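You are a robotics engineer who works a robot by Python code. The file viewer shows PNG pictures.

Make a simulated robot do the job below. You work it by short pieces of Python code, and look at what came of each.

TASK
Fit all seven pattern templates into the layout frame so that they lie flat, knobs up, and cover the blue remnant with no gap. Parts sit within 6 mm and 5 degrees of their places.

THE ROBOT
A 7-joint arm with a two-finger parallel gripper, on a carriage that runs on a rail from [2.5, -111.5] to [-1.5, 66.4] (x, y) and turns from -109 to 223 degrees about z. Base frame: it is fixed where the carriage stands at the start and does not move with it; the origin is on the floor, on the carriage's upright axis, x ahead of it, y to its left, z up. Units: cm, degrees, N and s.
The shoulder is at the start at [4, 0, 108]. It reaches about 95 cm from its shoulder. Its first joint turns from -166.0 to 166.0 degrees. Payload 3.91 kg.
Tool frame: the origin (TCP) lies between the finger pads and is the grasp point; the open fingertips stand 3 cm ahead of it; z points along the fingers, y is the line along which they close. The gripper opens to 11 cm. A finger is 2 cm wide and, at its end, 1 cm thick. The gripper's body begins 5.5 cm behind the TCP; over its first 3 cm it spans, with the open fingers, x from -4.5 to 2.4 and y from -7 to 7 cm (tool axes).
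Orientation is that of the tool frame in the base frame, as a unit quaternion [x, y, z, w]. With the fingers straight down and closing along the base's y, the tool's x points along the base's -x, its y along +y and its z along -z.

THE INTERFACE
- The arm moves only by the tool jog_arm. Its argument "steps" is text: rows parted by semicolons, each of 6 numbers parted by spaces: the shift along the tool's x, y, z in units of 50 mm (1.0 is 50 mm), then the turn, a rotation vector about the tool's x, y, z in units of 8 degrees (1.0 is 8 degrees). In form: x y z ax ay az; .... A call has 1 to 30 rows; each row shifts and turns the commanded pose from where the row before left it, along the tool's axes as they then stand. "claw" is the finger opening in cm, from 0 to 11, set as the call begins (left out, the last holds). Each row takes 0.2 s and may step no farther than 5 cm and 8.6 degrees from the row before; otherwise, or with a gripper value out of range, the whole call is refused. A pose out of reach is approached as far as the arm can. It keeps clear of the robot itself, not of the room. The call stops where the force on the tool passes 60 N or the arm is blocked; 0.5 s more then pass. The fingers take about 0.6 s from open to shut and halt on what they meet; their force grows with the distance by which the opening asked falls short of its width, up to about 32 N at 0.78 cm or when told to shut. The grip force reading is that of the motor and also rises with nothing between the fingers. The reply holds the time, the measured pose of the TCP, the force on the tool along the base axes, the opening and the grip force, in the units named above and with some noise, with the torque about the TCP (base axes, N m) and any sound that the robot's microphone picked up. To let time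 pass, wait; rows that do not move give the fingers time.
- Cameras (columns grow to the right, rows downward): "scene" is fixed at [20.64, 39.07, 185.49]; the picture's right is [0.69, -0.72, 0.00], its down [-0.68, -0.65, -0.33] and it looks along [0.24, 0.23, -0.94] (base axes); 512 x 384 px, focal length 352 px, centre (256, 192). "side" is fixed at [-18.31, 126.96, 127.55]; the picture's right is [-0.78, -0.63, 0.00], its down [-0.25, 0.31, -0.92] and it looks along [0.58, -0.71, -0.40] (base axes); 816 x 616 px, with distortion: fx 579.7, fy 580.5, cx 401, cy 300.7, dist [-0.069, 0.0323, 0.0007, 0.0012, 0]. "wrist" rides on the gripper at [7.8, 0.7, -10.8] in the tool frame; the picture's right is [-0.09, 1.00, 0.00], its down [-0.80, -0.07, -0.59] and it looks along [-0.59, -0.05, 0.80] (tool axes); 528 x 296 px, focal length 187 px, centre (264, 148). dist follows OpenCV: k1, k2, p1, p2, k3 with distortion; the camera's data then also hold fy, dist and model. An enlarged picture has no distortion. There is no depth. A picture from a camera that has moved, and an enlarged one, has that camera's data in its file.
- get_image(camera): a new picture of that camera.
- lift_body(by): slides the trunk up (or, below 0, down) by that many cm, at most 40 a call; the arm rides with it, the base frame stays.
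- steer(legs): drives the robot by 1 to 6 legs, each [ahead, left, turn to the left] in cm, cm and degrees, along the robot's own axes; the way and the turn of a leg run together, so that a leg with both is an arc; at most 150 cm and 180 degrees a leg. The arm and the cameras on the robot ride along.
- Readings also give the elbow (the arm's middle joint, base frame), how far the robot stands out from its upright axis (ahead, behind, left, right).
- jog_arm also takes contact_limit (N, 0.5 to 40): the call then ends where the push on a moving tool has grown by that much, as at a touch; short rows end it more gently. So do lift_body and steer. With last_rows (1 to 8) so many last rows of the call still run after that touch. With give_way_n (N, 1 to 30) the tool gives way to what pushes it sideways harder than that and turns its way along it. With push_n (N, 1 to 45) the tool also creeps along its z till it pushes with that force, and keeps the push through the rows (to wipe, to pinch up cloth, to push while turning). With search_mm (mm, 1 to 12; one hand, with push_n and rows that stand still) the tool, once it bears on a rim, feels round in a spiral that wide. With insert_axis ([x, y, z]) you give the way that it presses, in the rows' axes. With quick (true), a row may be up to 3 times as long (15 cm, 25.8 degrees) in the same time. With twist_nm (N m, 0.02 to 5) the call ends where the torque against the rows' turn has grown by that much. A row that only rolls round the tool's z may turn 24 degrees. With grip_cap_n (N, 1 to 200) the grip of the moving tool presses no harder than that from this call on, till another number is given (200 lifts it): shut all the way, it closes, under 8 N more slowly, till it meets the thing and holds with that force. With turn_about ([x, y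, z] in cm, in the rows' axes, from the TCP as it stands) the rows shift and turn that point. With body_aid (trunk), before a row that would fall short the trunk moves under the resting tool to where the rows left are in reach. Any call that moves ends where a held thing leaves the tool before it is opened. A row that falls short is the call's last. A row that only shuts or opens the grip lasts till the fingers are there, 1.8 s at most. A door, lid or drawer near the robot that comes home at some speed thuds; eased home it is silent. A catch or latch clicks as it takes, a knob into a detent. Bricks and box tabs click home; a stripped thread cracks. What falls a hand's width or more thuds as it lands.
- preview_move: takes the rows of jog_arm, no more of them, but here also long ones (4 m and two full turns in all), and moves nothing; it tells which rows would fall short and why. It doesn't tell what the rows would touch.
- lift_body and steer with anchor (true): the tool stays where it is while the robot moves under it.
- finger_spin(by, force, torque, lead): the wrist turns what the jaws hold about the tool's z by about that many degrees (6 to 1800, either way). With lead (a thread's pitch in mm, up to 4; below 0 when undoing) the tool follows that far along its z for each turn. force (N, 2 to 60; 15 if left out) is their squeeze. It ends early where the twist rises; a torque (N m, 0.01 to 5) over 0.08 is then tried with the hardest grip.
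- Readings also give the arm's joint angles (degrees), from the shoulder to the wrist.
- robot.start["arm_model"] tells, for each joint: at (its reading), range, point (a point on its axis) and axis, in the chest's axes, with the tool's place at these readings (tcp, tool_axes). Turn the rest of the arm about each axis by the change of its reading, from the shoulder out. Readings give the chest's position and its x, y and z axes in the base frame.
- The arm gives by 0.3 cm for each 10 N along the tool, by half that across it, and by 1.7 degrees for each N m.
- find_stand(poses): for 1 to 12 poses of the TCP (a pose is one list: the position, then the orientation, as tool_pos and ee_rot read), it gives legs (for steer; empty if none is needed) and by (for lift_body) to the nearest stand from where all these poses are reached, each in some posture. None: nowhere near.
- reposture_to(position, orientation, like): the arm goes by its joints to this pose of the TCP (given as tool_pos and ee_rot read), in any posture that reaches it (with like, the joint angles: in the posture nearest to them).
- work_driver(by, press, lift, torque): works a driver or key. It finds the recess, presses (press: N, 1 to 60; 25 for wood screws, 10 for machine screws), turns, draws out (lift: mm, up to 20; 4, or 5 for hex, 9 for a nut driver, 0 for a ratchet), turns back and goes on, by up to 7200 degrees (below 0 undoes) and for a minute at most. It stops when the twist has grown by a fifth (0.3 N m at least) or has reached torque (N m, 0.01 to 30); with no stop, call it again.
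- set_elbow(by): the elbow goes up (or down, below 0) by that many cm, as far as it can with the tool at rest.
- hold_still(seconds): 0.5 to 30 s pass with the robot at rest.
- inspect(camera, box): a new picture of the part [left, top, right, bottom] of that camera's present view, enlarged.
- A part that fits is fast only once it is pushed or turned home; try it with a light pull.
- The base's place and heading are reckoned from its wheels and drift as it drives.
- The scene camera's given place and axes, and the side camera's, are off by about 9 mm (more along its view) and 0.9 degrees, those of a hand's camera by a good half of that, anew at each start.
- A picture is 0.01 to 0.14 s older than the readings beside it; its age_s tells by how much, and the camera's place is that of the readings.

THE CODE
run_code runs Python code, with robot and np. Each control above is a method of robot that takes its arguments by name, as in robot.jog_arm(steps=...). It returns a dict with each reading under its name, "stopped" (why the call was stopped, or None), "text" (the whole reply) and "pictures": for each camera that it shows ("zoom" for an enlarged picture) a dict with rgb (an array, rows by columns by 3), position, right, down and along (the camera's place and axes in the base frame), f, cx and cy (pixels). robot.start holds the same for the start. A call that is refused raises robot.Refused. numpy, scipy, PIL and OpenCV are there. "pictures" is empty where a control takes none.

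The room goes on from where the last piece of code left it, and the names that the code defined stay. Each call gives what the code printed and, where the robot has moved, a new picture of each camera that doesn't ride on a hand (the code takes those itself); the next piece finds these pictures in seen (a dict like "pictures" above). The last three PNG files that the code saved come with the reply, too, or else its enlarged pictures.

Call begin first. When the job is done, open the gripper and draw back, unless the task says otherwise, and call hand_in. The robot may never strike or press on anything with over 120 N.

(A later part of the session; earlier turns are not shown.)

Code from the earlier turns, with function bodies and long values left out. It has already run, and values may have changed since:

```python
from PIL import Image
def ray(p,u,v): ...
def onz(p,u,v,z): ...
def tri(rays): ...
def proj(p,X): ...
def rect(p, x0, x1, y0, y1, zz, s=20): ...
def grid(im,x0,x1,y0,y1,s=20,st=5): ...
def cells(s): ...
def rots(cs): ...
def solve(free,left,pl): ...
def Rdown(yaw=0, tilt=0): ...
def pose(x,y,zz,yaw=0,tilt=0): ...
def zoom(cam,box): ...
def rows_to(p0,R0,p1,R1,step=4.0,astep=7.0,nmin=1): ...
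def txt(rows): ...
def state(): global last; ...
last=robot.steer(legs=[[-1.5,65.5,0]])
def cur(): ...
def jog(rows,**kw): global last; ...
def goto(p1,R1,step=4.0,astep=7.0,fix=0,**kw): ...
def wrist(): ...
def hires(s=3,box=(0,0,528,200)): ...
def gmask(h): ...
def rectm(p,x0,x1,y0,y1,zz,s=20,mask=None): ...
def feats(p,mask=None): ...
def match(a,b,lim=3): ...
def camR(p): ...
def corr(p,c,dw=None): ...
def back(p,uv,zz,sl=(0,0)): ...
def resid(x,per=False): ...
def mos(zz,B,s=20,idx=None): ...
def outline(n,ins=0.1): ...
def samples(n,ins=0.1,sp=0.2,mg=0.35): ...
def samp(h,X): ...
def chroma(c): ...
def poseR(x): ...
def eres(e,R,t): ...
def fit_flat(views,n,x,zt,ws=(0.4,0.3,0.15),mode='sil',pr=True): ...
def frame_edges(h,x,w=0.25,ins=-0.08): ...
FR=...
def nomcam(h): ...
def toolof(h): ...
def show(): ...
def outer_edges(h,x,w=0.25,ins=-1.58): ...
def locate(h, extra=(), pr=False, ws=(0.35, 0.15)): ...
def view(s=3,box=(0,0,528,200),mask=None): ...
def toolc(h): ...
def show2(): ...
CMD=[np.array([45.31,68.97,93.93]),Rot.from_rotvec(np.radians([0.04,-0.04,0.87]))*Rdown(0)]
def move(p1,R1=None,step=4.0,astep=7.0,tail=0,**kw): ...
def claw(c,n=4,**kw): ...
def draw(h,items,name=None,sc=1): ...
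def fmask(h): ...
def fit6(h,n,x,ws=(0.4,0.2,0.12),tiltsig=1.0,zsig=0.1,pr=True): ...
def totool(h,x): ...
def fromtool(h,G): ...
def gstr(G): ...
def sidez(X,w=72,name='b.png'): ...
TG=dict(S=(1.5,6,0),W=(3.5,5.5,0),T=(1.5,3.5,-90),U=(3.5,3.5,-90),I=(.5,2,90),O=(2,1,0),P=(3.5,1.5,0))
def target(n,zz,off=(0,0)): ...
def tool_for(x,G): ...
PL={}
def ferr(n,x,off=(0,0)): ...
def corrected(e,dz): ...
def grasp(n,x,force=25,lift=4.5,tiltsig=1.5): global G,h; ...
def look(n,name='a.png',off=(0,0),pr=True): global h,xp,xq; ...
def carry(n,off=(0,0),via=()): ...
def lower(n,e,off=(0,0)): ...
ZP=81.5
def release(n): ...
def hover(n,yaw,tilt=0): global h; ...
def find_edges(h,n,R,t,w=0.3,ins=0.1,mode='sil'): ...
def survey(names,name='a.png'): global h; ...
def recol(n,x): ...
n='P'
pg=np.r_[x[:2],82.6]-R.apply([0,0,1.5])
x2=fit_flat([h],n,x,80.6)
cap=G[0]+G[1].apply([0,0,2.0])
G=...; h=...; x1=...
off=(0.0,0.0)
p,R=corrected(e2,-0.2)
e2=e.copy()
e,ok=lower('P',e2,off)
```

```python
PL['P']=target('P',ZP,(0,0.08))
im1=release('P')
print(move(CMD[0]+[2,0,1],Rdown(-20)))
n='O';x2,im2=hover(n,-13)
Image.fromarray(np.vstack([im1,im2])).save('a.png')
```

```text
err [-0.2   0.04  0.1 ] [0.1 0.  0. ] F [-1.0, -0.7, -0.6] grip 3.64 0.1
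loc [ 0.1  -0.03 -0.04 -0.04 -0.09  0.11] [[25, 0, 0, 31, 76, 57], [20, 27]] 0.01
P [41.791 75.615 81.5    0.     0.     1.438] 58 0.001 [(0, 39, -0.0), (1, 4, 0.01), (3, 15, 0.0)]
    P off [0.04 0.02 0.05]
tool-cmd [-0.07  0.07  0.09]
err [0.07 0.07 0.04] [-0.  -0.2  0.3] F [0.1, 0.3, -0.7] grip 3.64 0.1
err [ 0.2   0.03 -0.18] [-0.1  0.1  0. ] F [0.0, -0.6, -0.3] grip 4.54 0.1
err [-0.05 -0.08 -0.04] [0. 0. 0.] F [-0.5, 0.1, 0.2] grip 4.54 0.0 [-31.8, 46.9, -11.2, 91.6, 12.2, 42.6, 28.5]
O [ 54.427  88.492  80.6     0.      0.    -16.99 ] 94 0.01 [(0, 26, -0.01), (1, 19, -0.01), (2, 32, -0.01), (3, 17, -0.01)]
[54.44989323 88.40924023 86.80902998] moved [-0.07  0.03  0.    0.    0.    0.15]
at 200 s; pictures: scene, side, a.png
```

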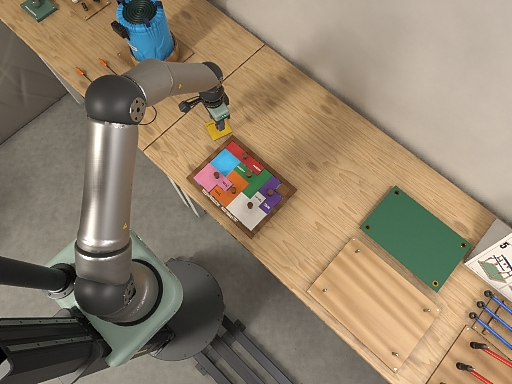

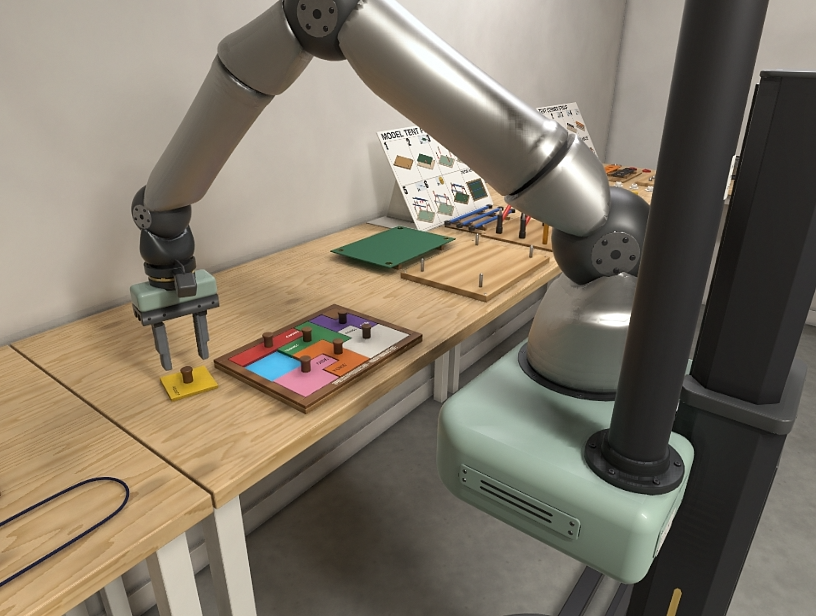

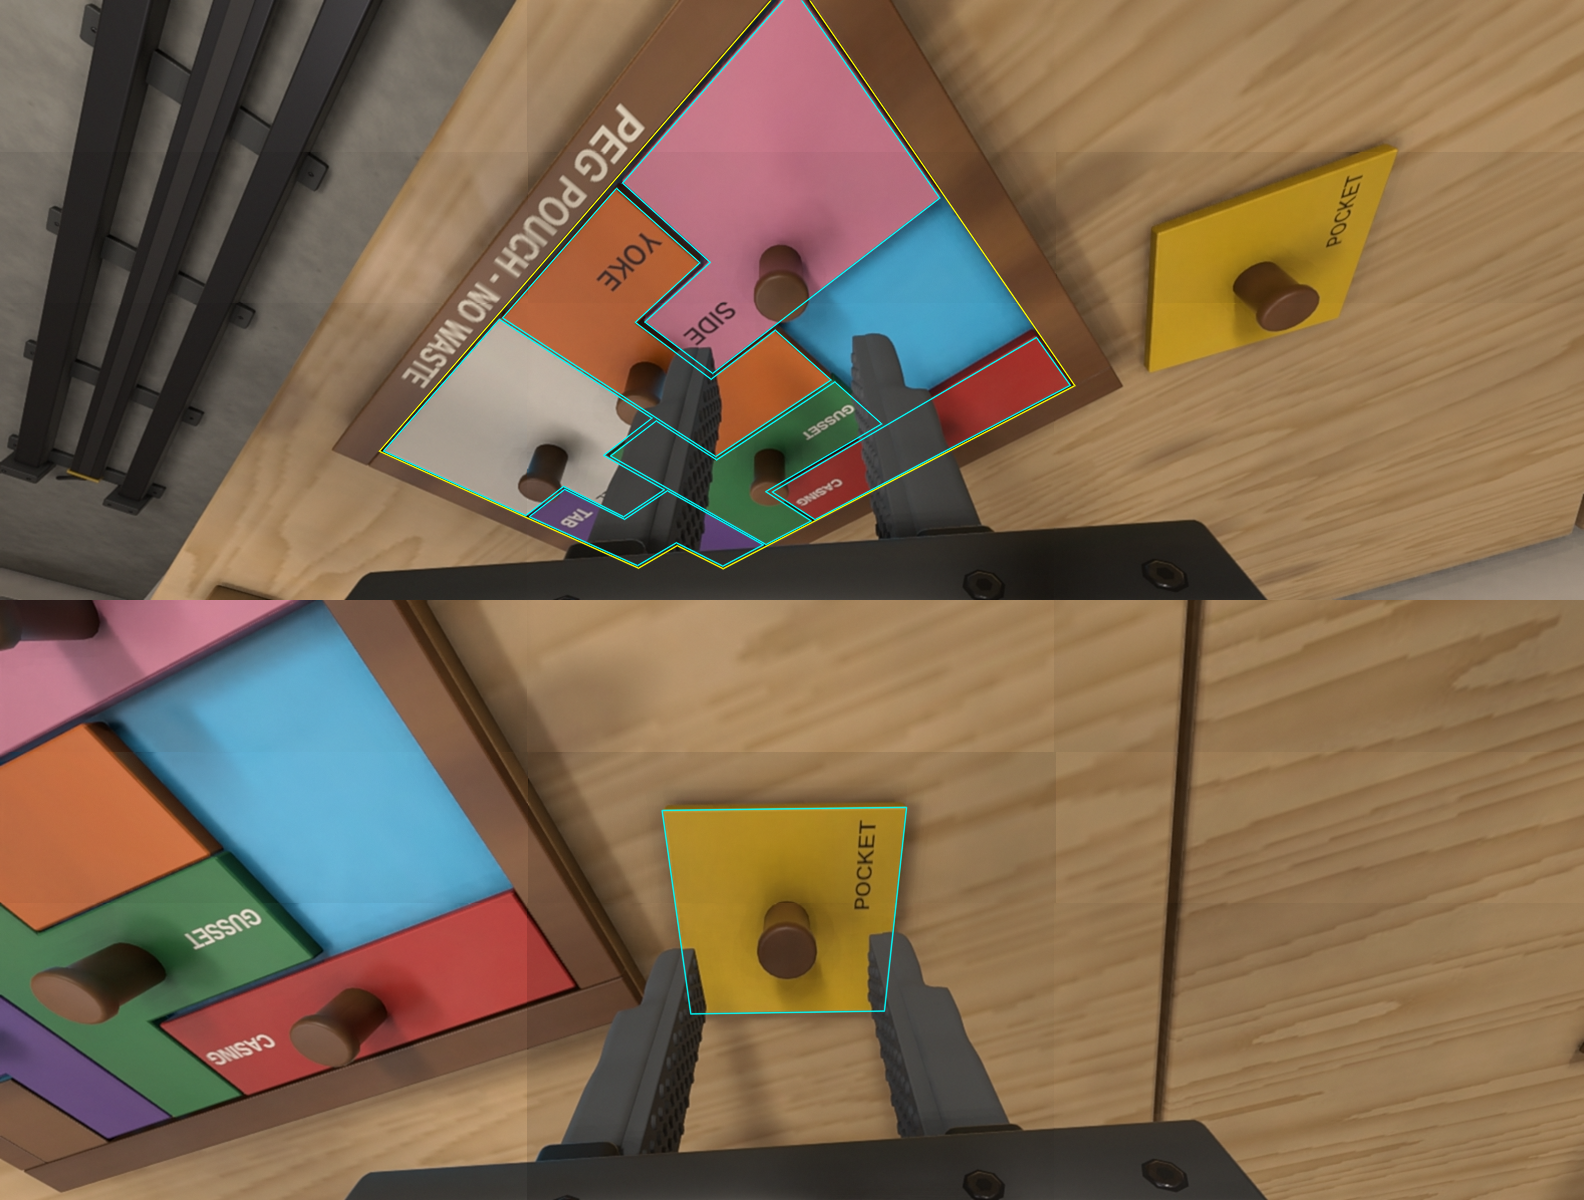

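```python
if grasp('O',x2):
    off=(0.02,0.0);e=carry('O',off)
```

```text
err [-0.01 -0.06 -0.13] [0. 0. 0.] F [0.5, 0.6, -0.5] grip 4.54 0.0
O [ 54.49  88.5   80.55   0.    -0.01 -17.14] 80 0.001 [(0, 26, 0.0), (1, 12, -0.0), (2, 32, 0.0), (3, 10, -0.01)]
before [0.055 0.016 3.374] [-0.01 -0.   -3.98]
(1.63, 23.1, [0.0, 0.01, 0.01], [-0.03, 0.0, 0.0])
O [ 54.48  88.48  80.56   0.    -0.02 -17.12] 80 0.0 [(0, 8, -0.0), (1, 19, -0.0), (2, 32, -0.0), (3, 21, -0.0)]
shut [ 0.058 -0.011  3.348] [ 0.   -0.02 -3.96]
err [ 0.13  0.05 -0.03] [0.  0.1 0. ] F [-0.09, 0.17, -0.22] grip 1.63 23.1
O [ 54.28  88.59  85.04   0.53   0.16 -17.05] 80 0.001 [(0, 8, -0.0), (1, 19, -0.0), (2, 32, 0.0), (3, 21, -0.01)]
lifted [ 0.059 -0.016  3.339] [ 0.43  0.04 -3.8 ]
err [ 0.1  -0.03 -0.06] [0.  0.1 0. ] F [-0.8, -0.5, -0.7] grip 1.63 22.9
err [ 0.04  0.03 -0.14] [0.2 0.2 0.2] F [0.1, 1.3, -0.5] grip 1.63 23.0
err [ 0.03  0.08 -0.08] [0.2 0.  0.2] F [0.33, 0.09, -0.42] grip 1.63 22.7
loc [-0.02  0.08 -0.06 -0.01 -0.11  0.  ] [[47, 10, 5, 15, 0, 15], [17, 21, 0, 29]] 0.009
O [47.08 77.57 82.58 -0.02 -0.21  1.54] 80 0.004 [(0, 8, 0.0), (1, 19, -0.0), (2, 32, 0.0), (3, 21, -0.0)]
err [-0.    0.03 82.52  0.06 -0.    0.07] refit [-0.05  0.05 82.58 -0.02 -0.21  0.16] tool-cmd [-0.    0.02 -0.13]
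at 210 s; pictures: scene, side, a.png, b.png
```

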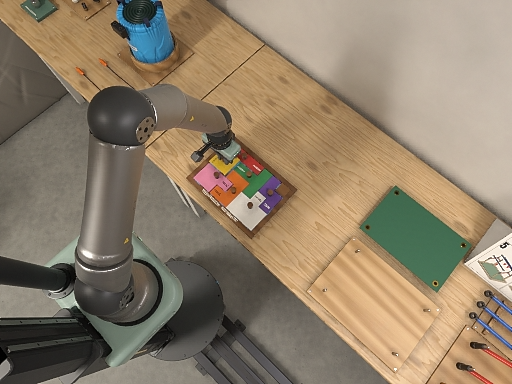

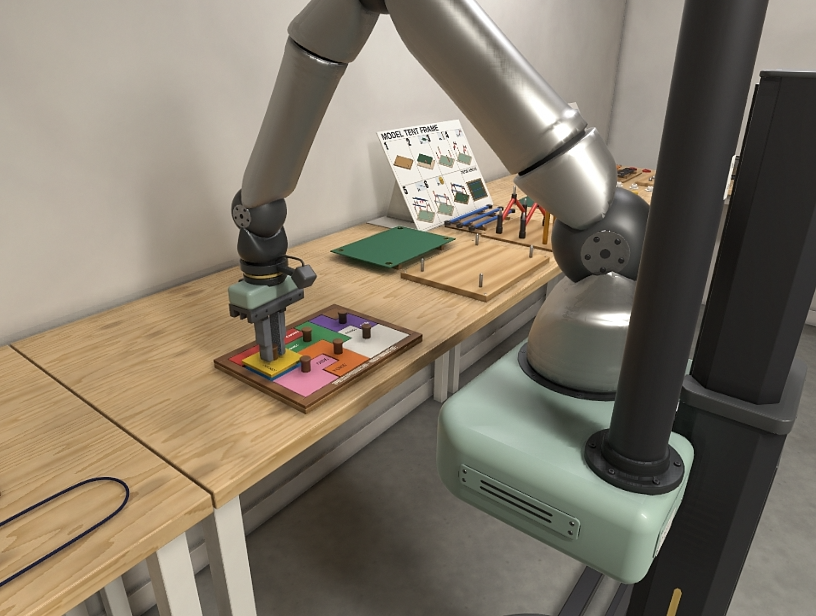

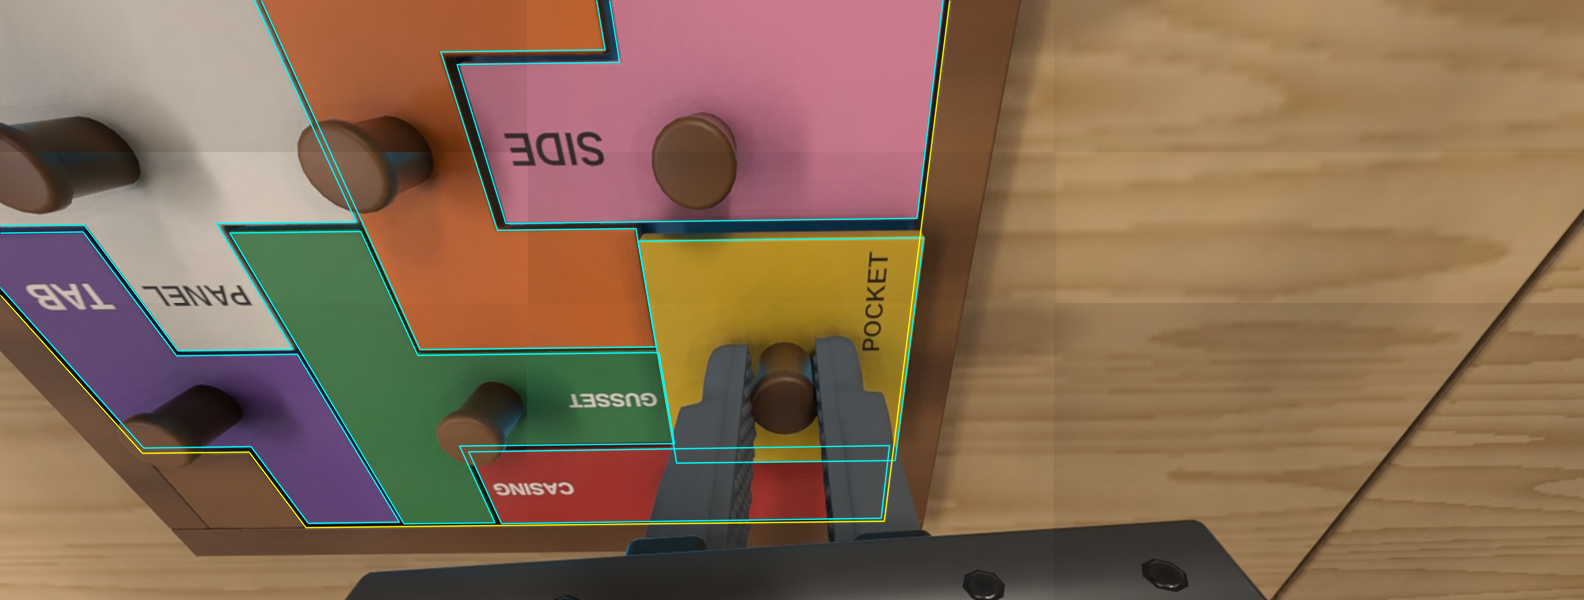

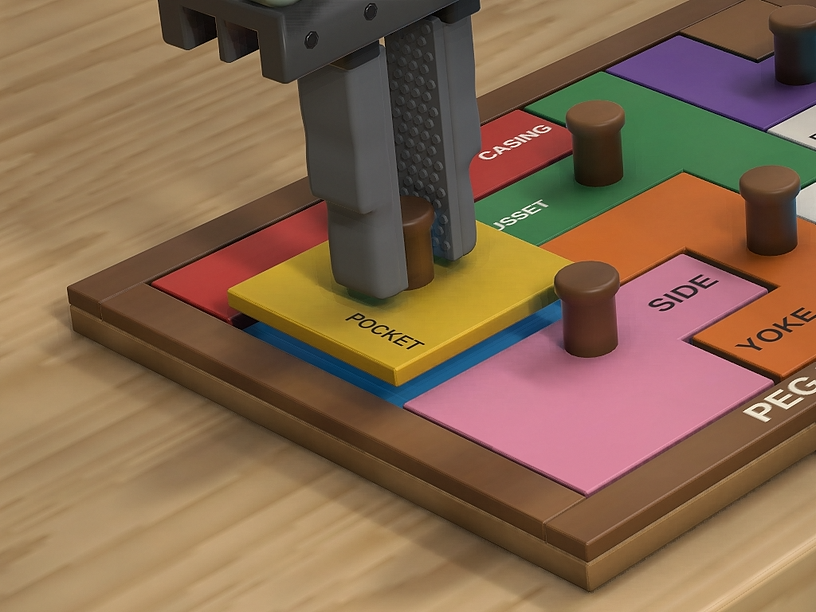

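```python
e,ok=lower('O',e,off);print(ok)
```

```text
err [ 0.08 -0.07  0.02] [0.2 0.  0.3] F [0.51, -0.03, -0.44] grip 1.63 23.3
err [ 0.06 -0.05 82.21  0.05 -0.03  0.07] refit [ 0.02 -0.03 82.27 -0.02 -0.2   0.17] tool-cmd [ 0.06 -0.02 -0.12]
err [ 0.05 -0.09 -0.07] [0.2 0.  0.3] F [-0.14, -0.19, -0.52] grip 1.63 22.7
err [ 0.05 -0.04 81.71  0.03 -0.01  0.07] refit [ 0.01 -0.03 81.77  0.08 -0.07 -0.34] tool-cmd [ 0.1  -0.04 -0.13]
STOPPED stopped in row 4: the force on the tool changed by as much as was asked; the commanded pose now lies on the row's line, as far along as the tool got
err [0.08 0.01 0.05] [0.2 0.2 0.4] F [-0.36, -0.18, 0.52] grip 1.63 23.0
loc [ 0.07 -0.07 -0.02 -0.13 -0.21 -0.03] [[23, 10, 5, 9, 0, 13], [14, 18, 0, 30]] 0.006
O [47.17 77.59 81.5  -0.02  1.    1.67] 79 0.009 [(0, 8, -0.01), (1, 18, 0.01), (2, 32, -0.0), (3, 21, 0.0)]
err [-0.03  0.04 81.49  0.06 -0.04  0.08] refit [ 0.04  0.07 81.5  -0.02  1.    0.28] tool-cmd [-0.02 -0.02 -0.11]
True
at 213 s; pictures: scene, side, a.png, b.png
```

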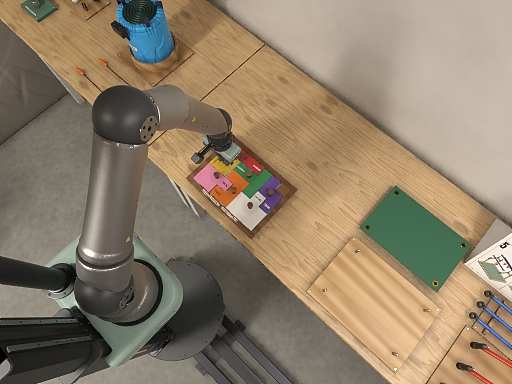

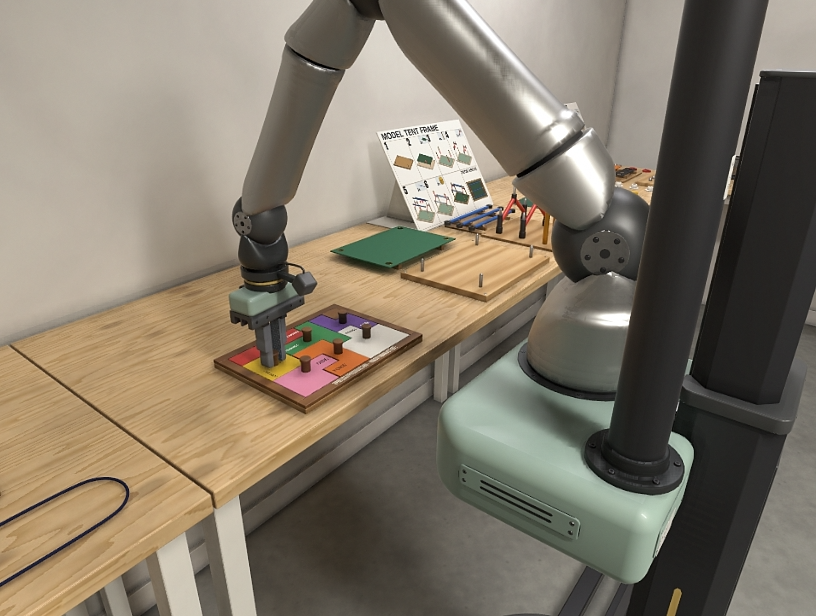

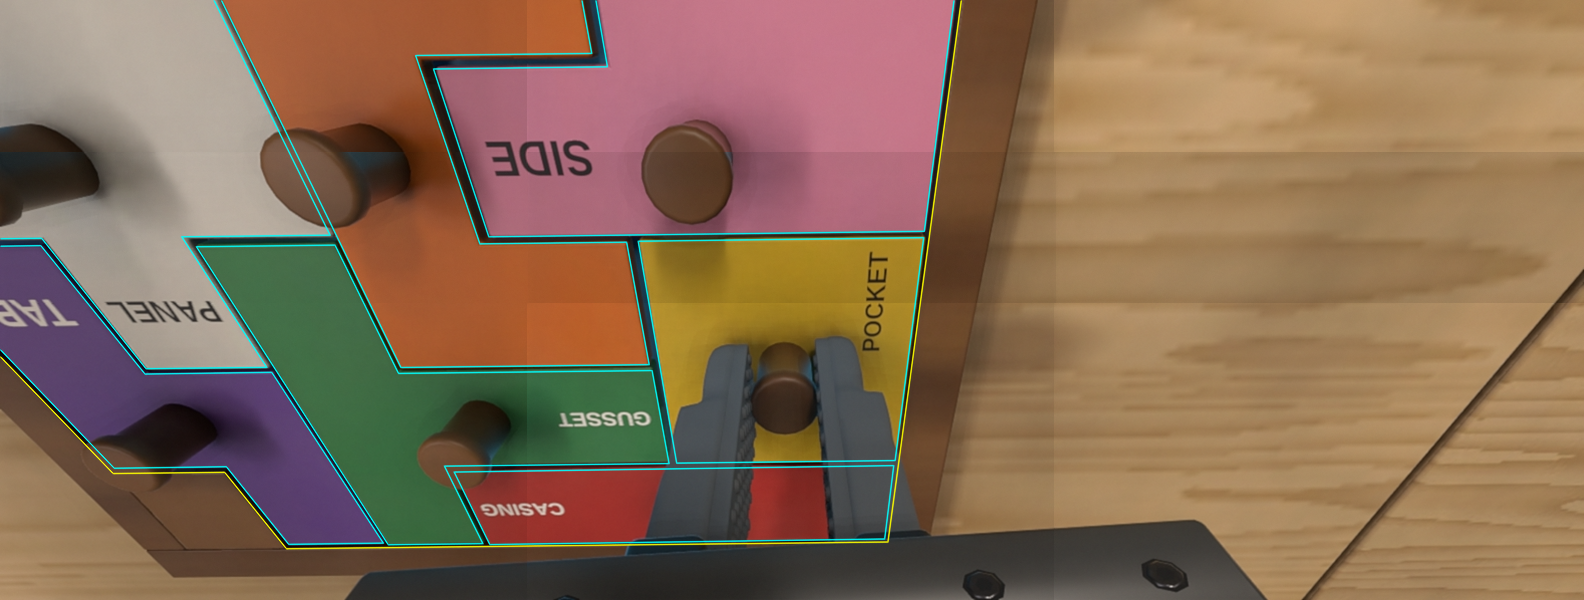

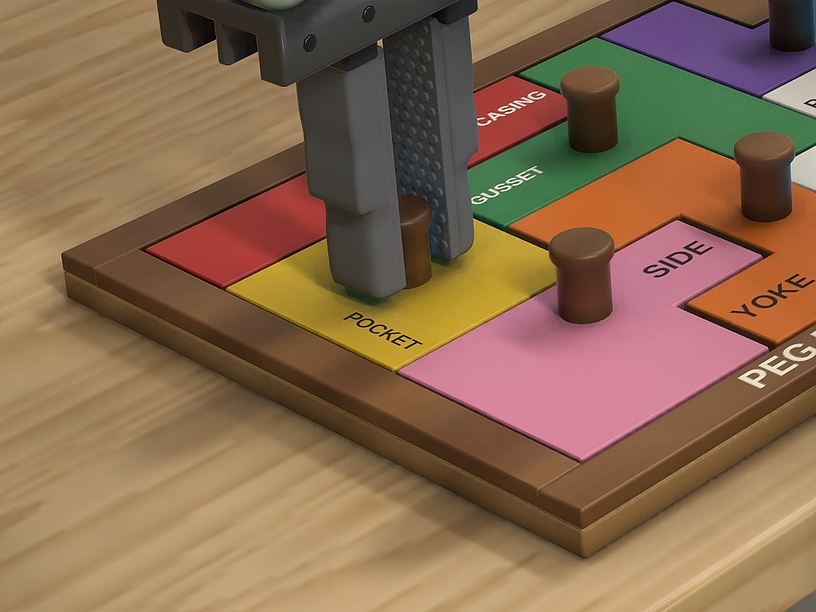

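```python
im1=release('O')
print(move(CMD[0]+[0,0,4],step=2))
print(move([42,68.5,97],Rdown(5),claw=11,tail=2))
hs=[locate(view(mask=fmask),pr=True)]
print(move([46,74,97],Rdown(-85),tail=2));hs.append(locate(view(mask=fmask),pr=True))
print(move([46,63,97],Rdown(0),tail=0));print(move([46,63,97],Rdown(90),tail=2));hs.append(locate(view(mask=fmask),pr=True))
for m in TG:
    x=fit_flat(hs,m,PL[m],ZP,ws=(0.15,0.12),mode='hid',pr=False);PL[m]=x;print(m,'off cm/deg',ferr(m,x)[[0,1,5]].round(2))
print(move([42,62,100],Rdown(0)))
print(move([38,42,108],Rdown(0),tail=2));print(last['text'])
Image.fromarray(np.vstack([hs[0]['rgb'],draw(hs[2],[('F',FR,-.07)]+[(m,x,.1) for m,x in PL.items()])])).save('a.png')
sidez([45.5,68.5,82],w=115);Image.fromarray(zoom('scene',[180,130,300,240])['rgb']).resize((1024,768),Image.LANCZOS).save('c.png')
```

```text
err [ 0.13 -0.13  0.06] [-0.1  0.1  0. ] F [-0.8, 0.5, 0.2] grip 3.58 0.0
loc [-0.05  0.1  -0.02 -0.21 -0.01 -0.12] [[51, 10, 6, 34, 0, 31], [50, 34, 0, 18]] 0.009
O [47.123 77.564 81.5    0.     0.     1.238] 69 0.01 [(0, 23, -0.0), (1, 24, 0.01), (3, 22, 0.01)]
    O off [ 0.02  0.04 -0.15]
tool-cmd [ 0.1  -0.05  0.01]
err [0.01 0.02 0.12] [0.1 0.1 0.1] F [-0.3, -0.3, 0.6] grip 3.58 0.0
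err [-0.09  0.16  0.06] [0.1 0.2 0.4] F [0.15, -0.39, 0.3] grip 10.98 0.1
loc [ 0.03  0.03 -0.02 -0.12 -0.03  0.1 ] [[65, 10, 0, 36, 82, 31], [66, 34, 0, 25]] 0.009
err [-0.08  0.   -0.05] [0.  0.  0.1] F [0.25, 0.47, 0.14] grip 10.98 0.1
loc [-0.08 -0.12 -0.07  0.02 -0.06 -0.03] [[71, 10, 10, 47, 83, 58], [54, 0, 54]] 0.01
err [ 0.   -0.22  0.01] [0.  0.1 0.5] F [-0.8, 0.0, 0.2] grip 10.98 0.1
err [-0.07  0.03  0.01] [-0.1  0.2 -0.1] F [-0.44, -0.07, -0.3] grip 10.98 0.0
loc [ 0.07 -0.07  0.06 -0.06  0.09 -0.01] [[71, 10, 10, 47, 67, 39], [61, 13, 48]] 0.01
S off cm/deg [-0.05  0.02 -0.05]
W off cm/deg [-0.04 -0.02 -0.06]
T off cm/deg [ 0.08 -0.05 -1.34]
U off cm/deg [ 0.01 -0.12  0.08]
I off cm/deg [ 0.01 -0.01  0.26]
O off cm/deg [-0.03  0.02 -0.01]
P off cm/deg [ 0.    0.02 -0.03]
err [-0.14  0.17  0.03] [0.1 0.3 0. ] F [-0.4, -0.8, -0.2] grip 10.98 0.1
err [ 0.02 -0.16 -0.04] [0.1 0.2 0.2] F [-0.03, -0.48, 0.3] grip 10.98 0.0
time_s: 232.6
tool_pos: [38.02, 41.84, 107.96]
ee_rot: [-0.002, 1.0, 0.001, -0.002]
ft_force: [0.1, 0.1, -0.5]
mean force: [-0.03, -0.48, 0.3]
moment: [0.02, 0.01, 0.02]
gripper_width: 10.98
finger_force: 0.0
joint angles: [17.5, 10.0, -17.5, 113.3, 3.5, 57.5, -36.4]
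elbow: [11.76, 60.67, 144.78]
joints allow a turn about the tool's z of: [270.0, -140.0]
trunk travel left (down, up): [-52.6, 6.4]
robot x, y, heading: [-1.22, 64.89, 0.3]
stands out: [45.2, 20.9, 27.9, 197.6]
chest position: [-1.42, 64.91, 108.01]
chest axes: [[1.0, 0.0063, 0.0], [-0.0063, 1.0, 0.0001], [0.0, -0.0001, 1.0]]
at 233 s; pictures: scene, side, a.png, b.png, c.png
```

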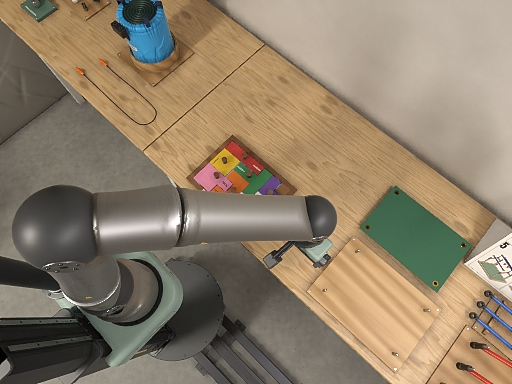

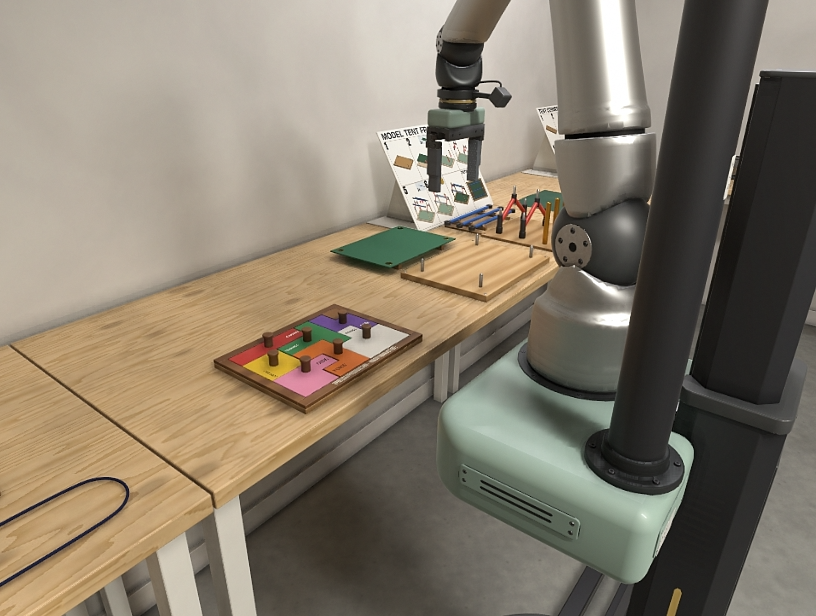

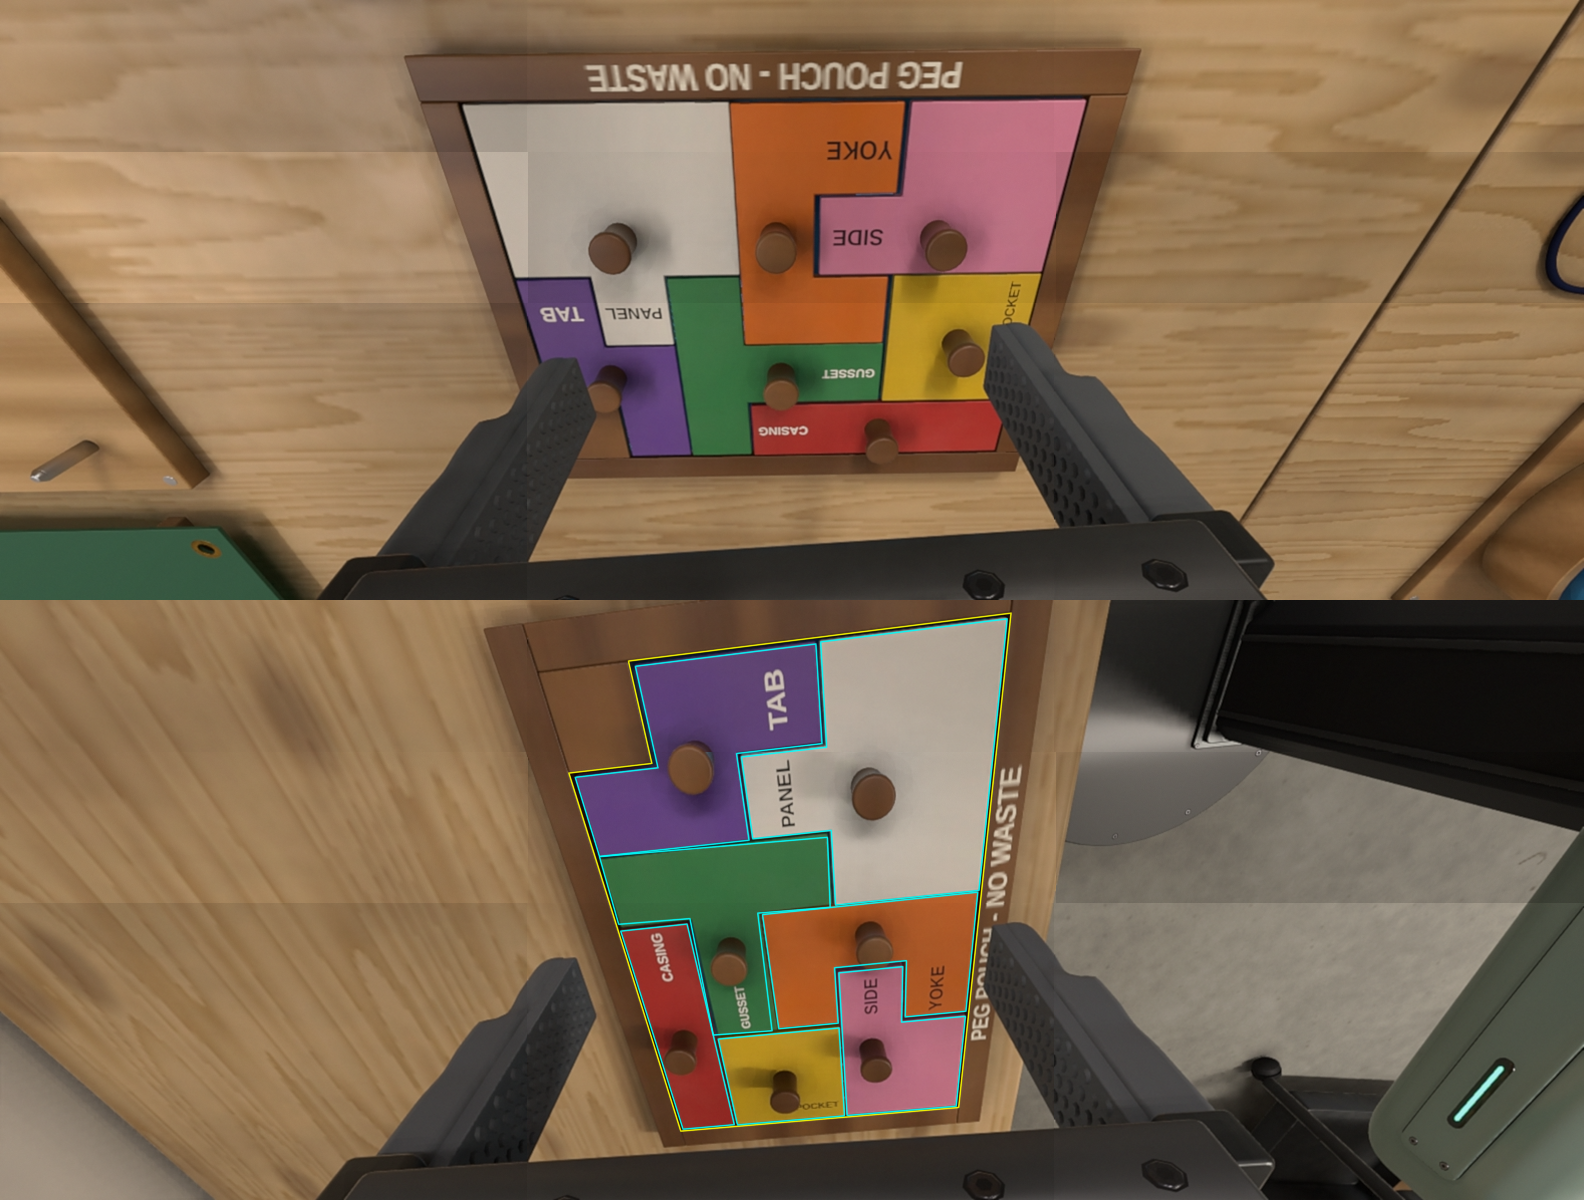

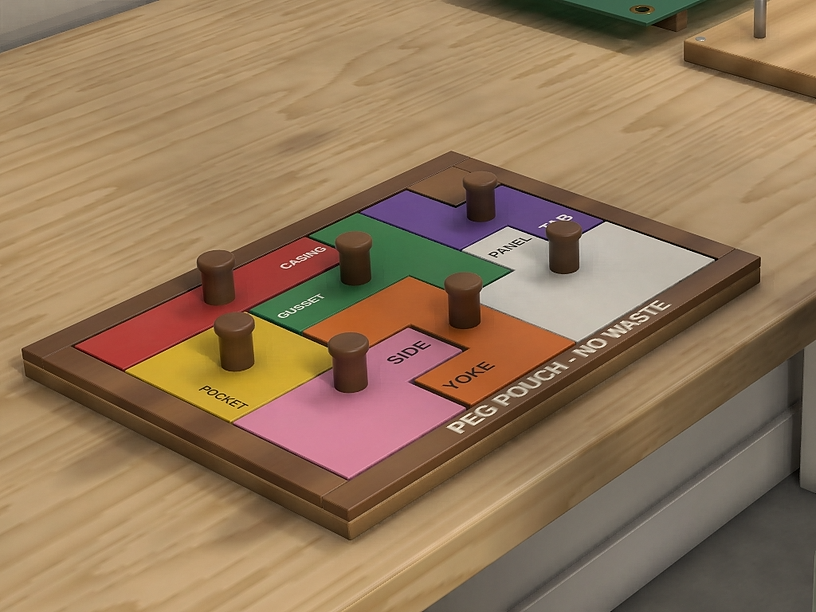

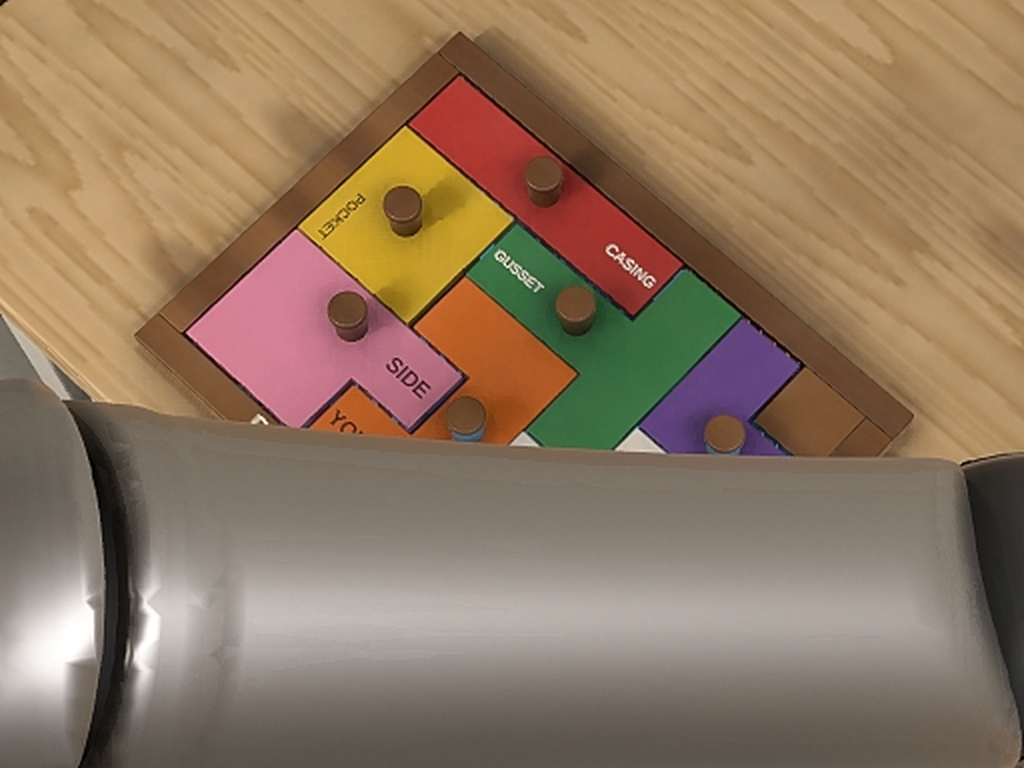

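Request:
hand_in()

```text
Handed in.
```

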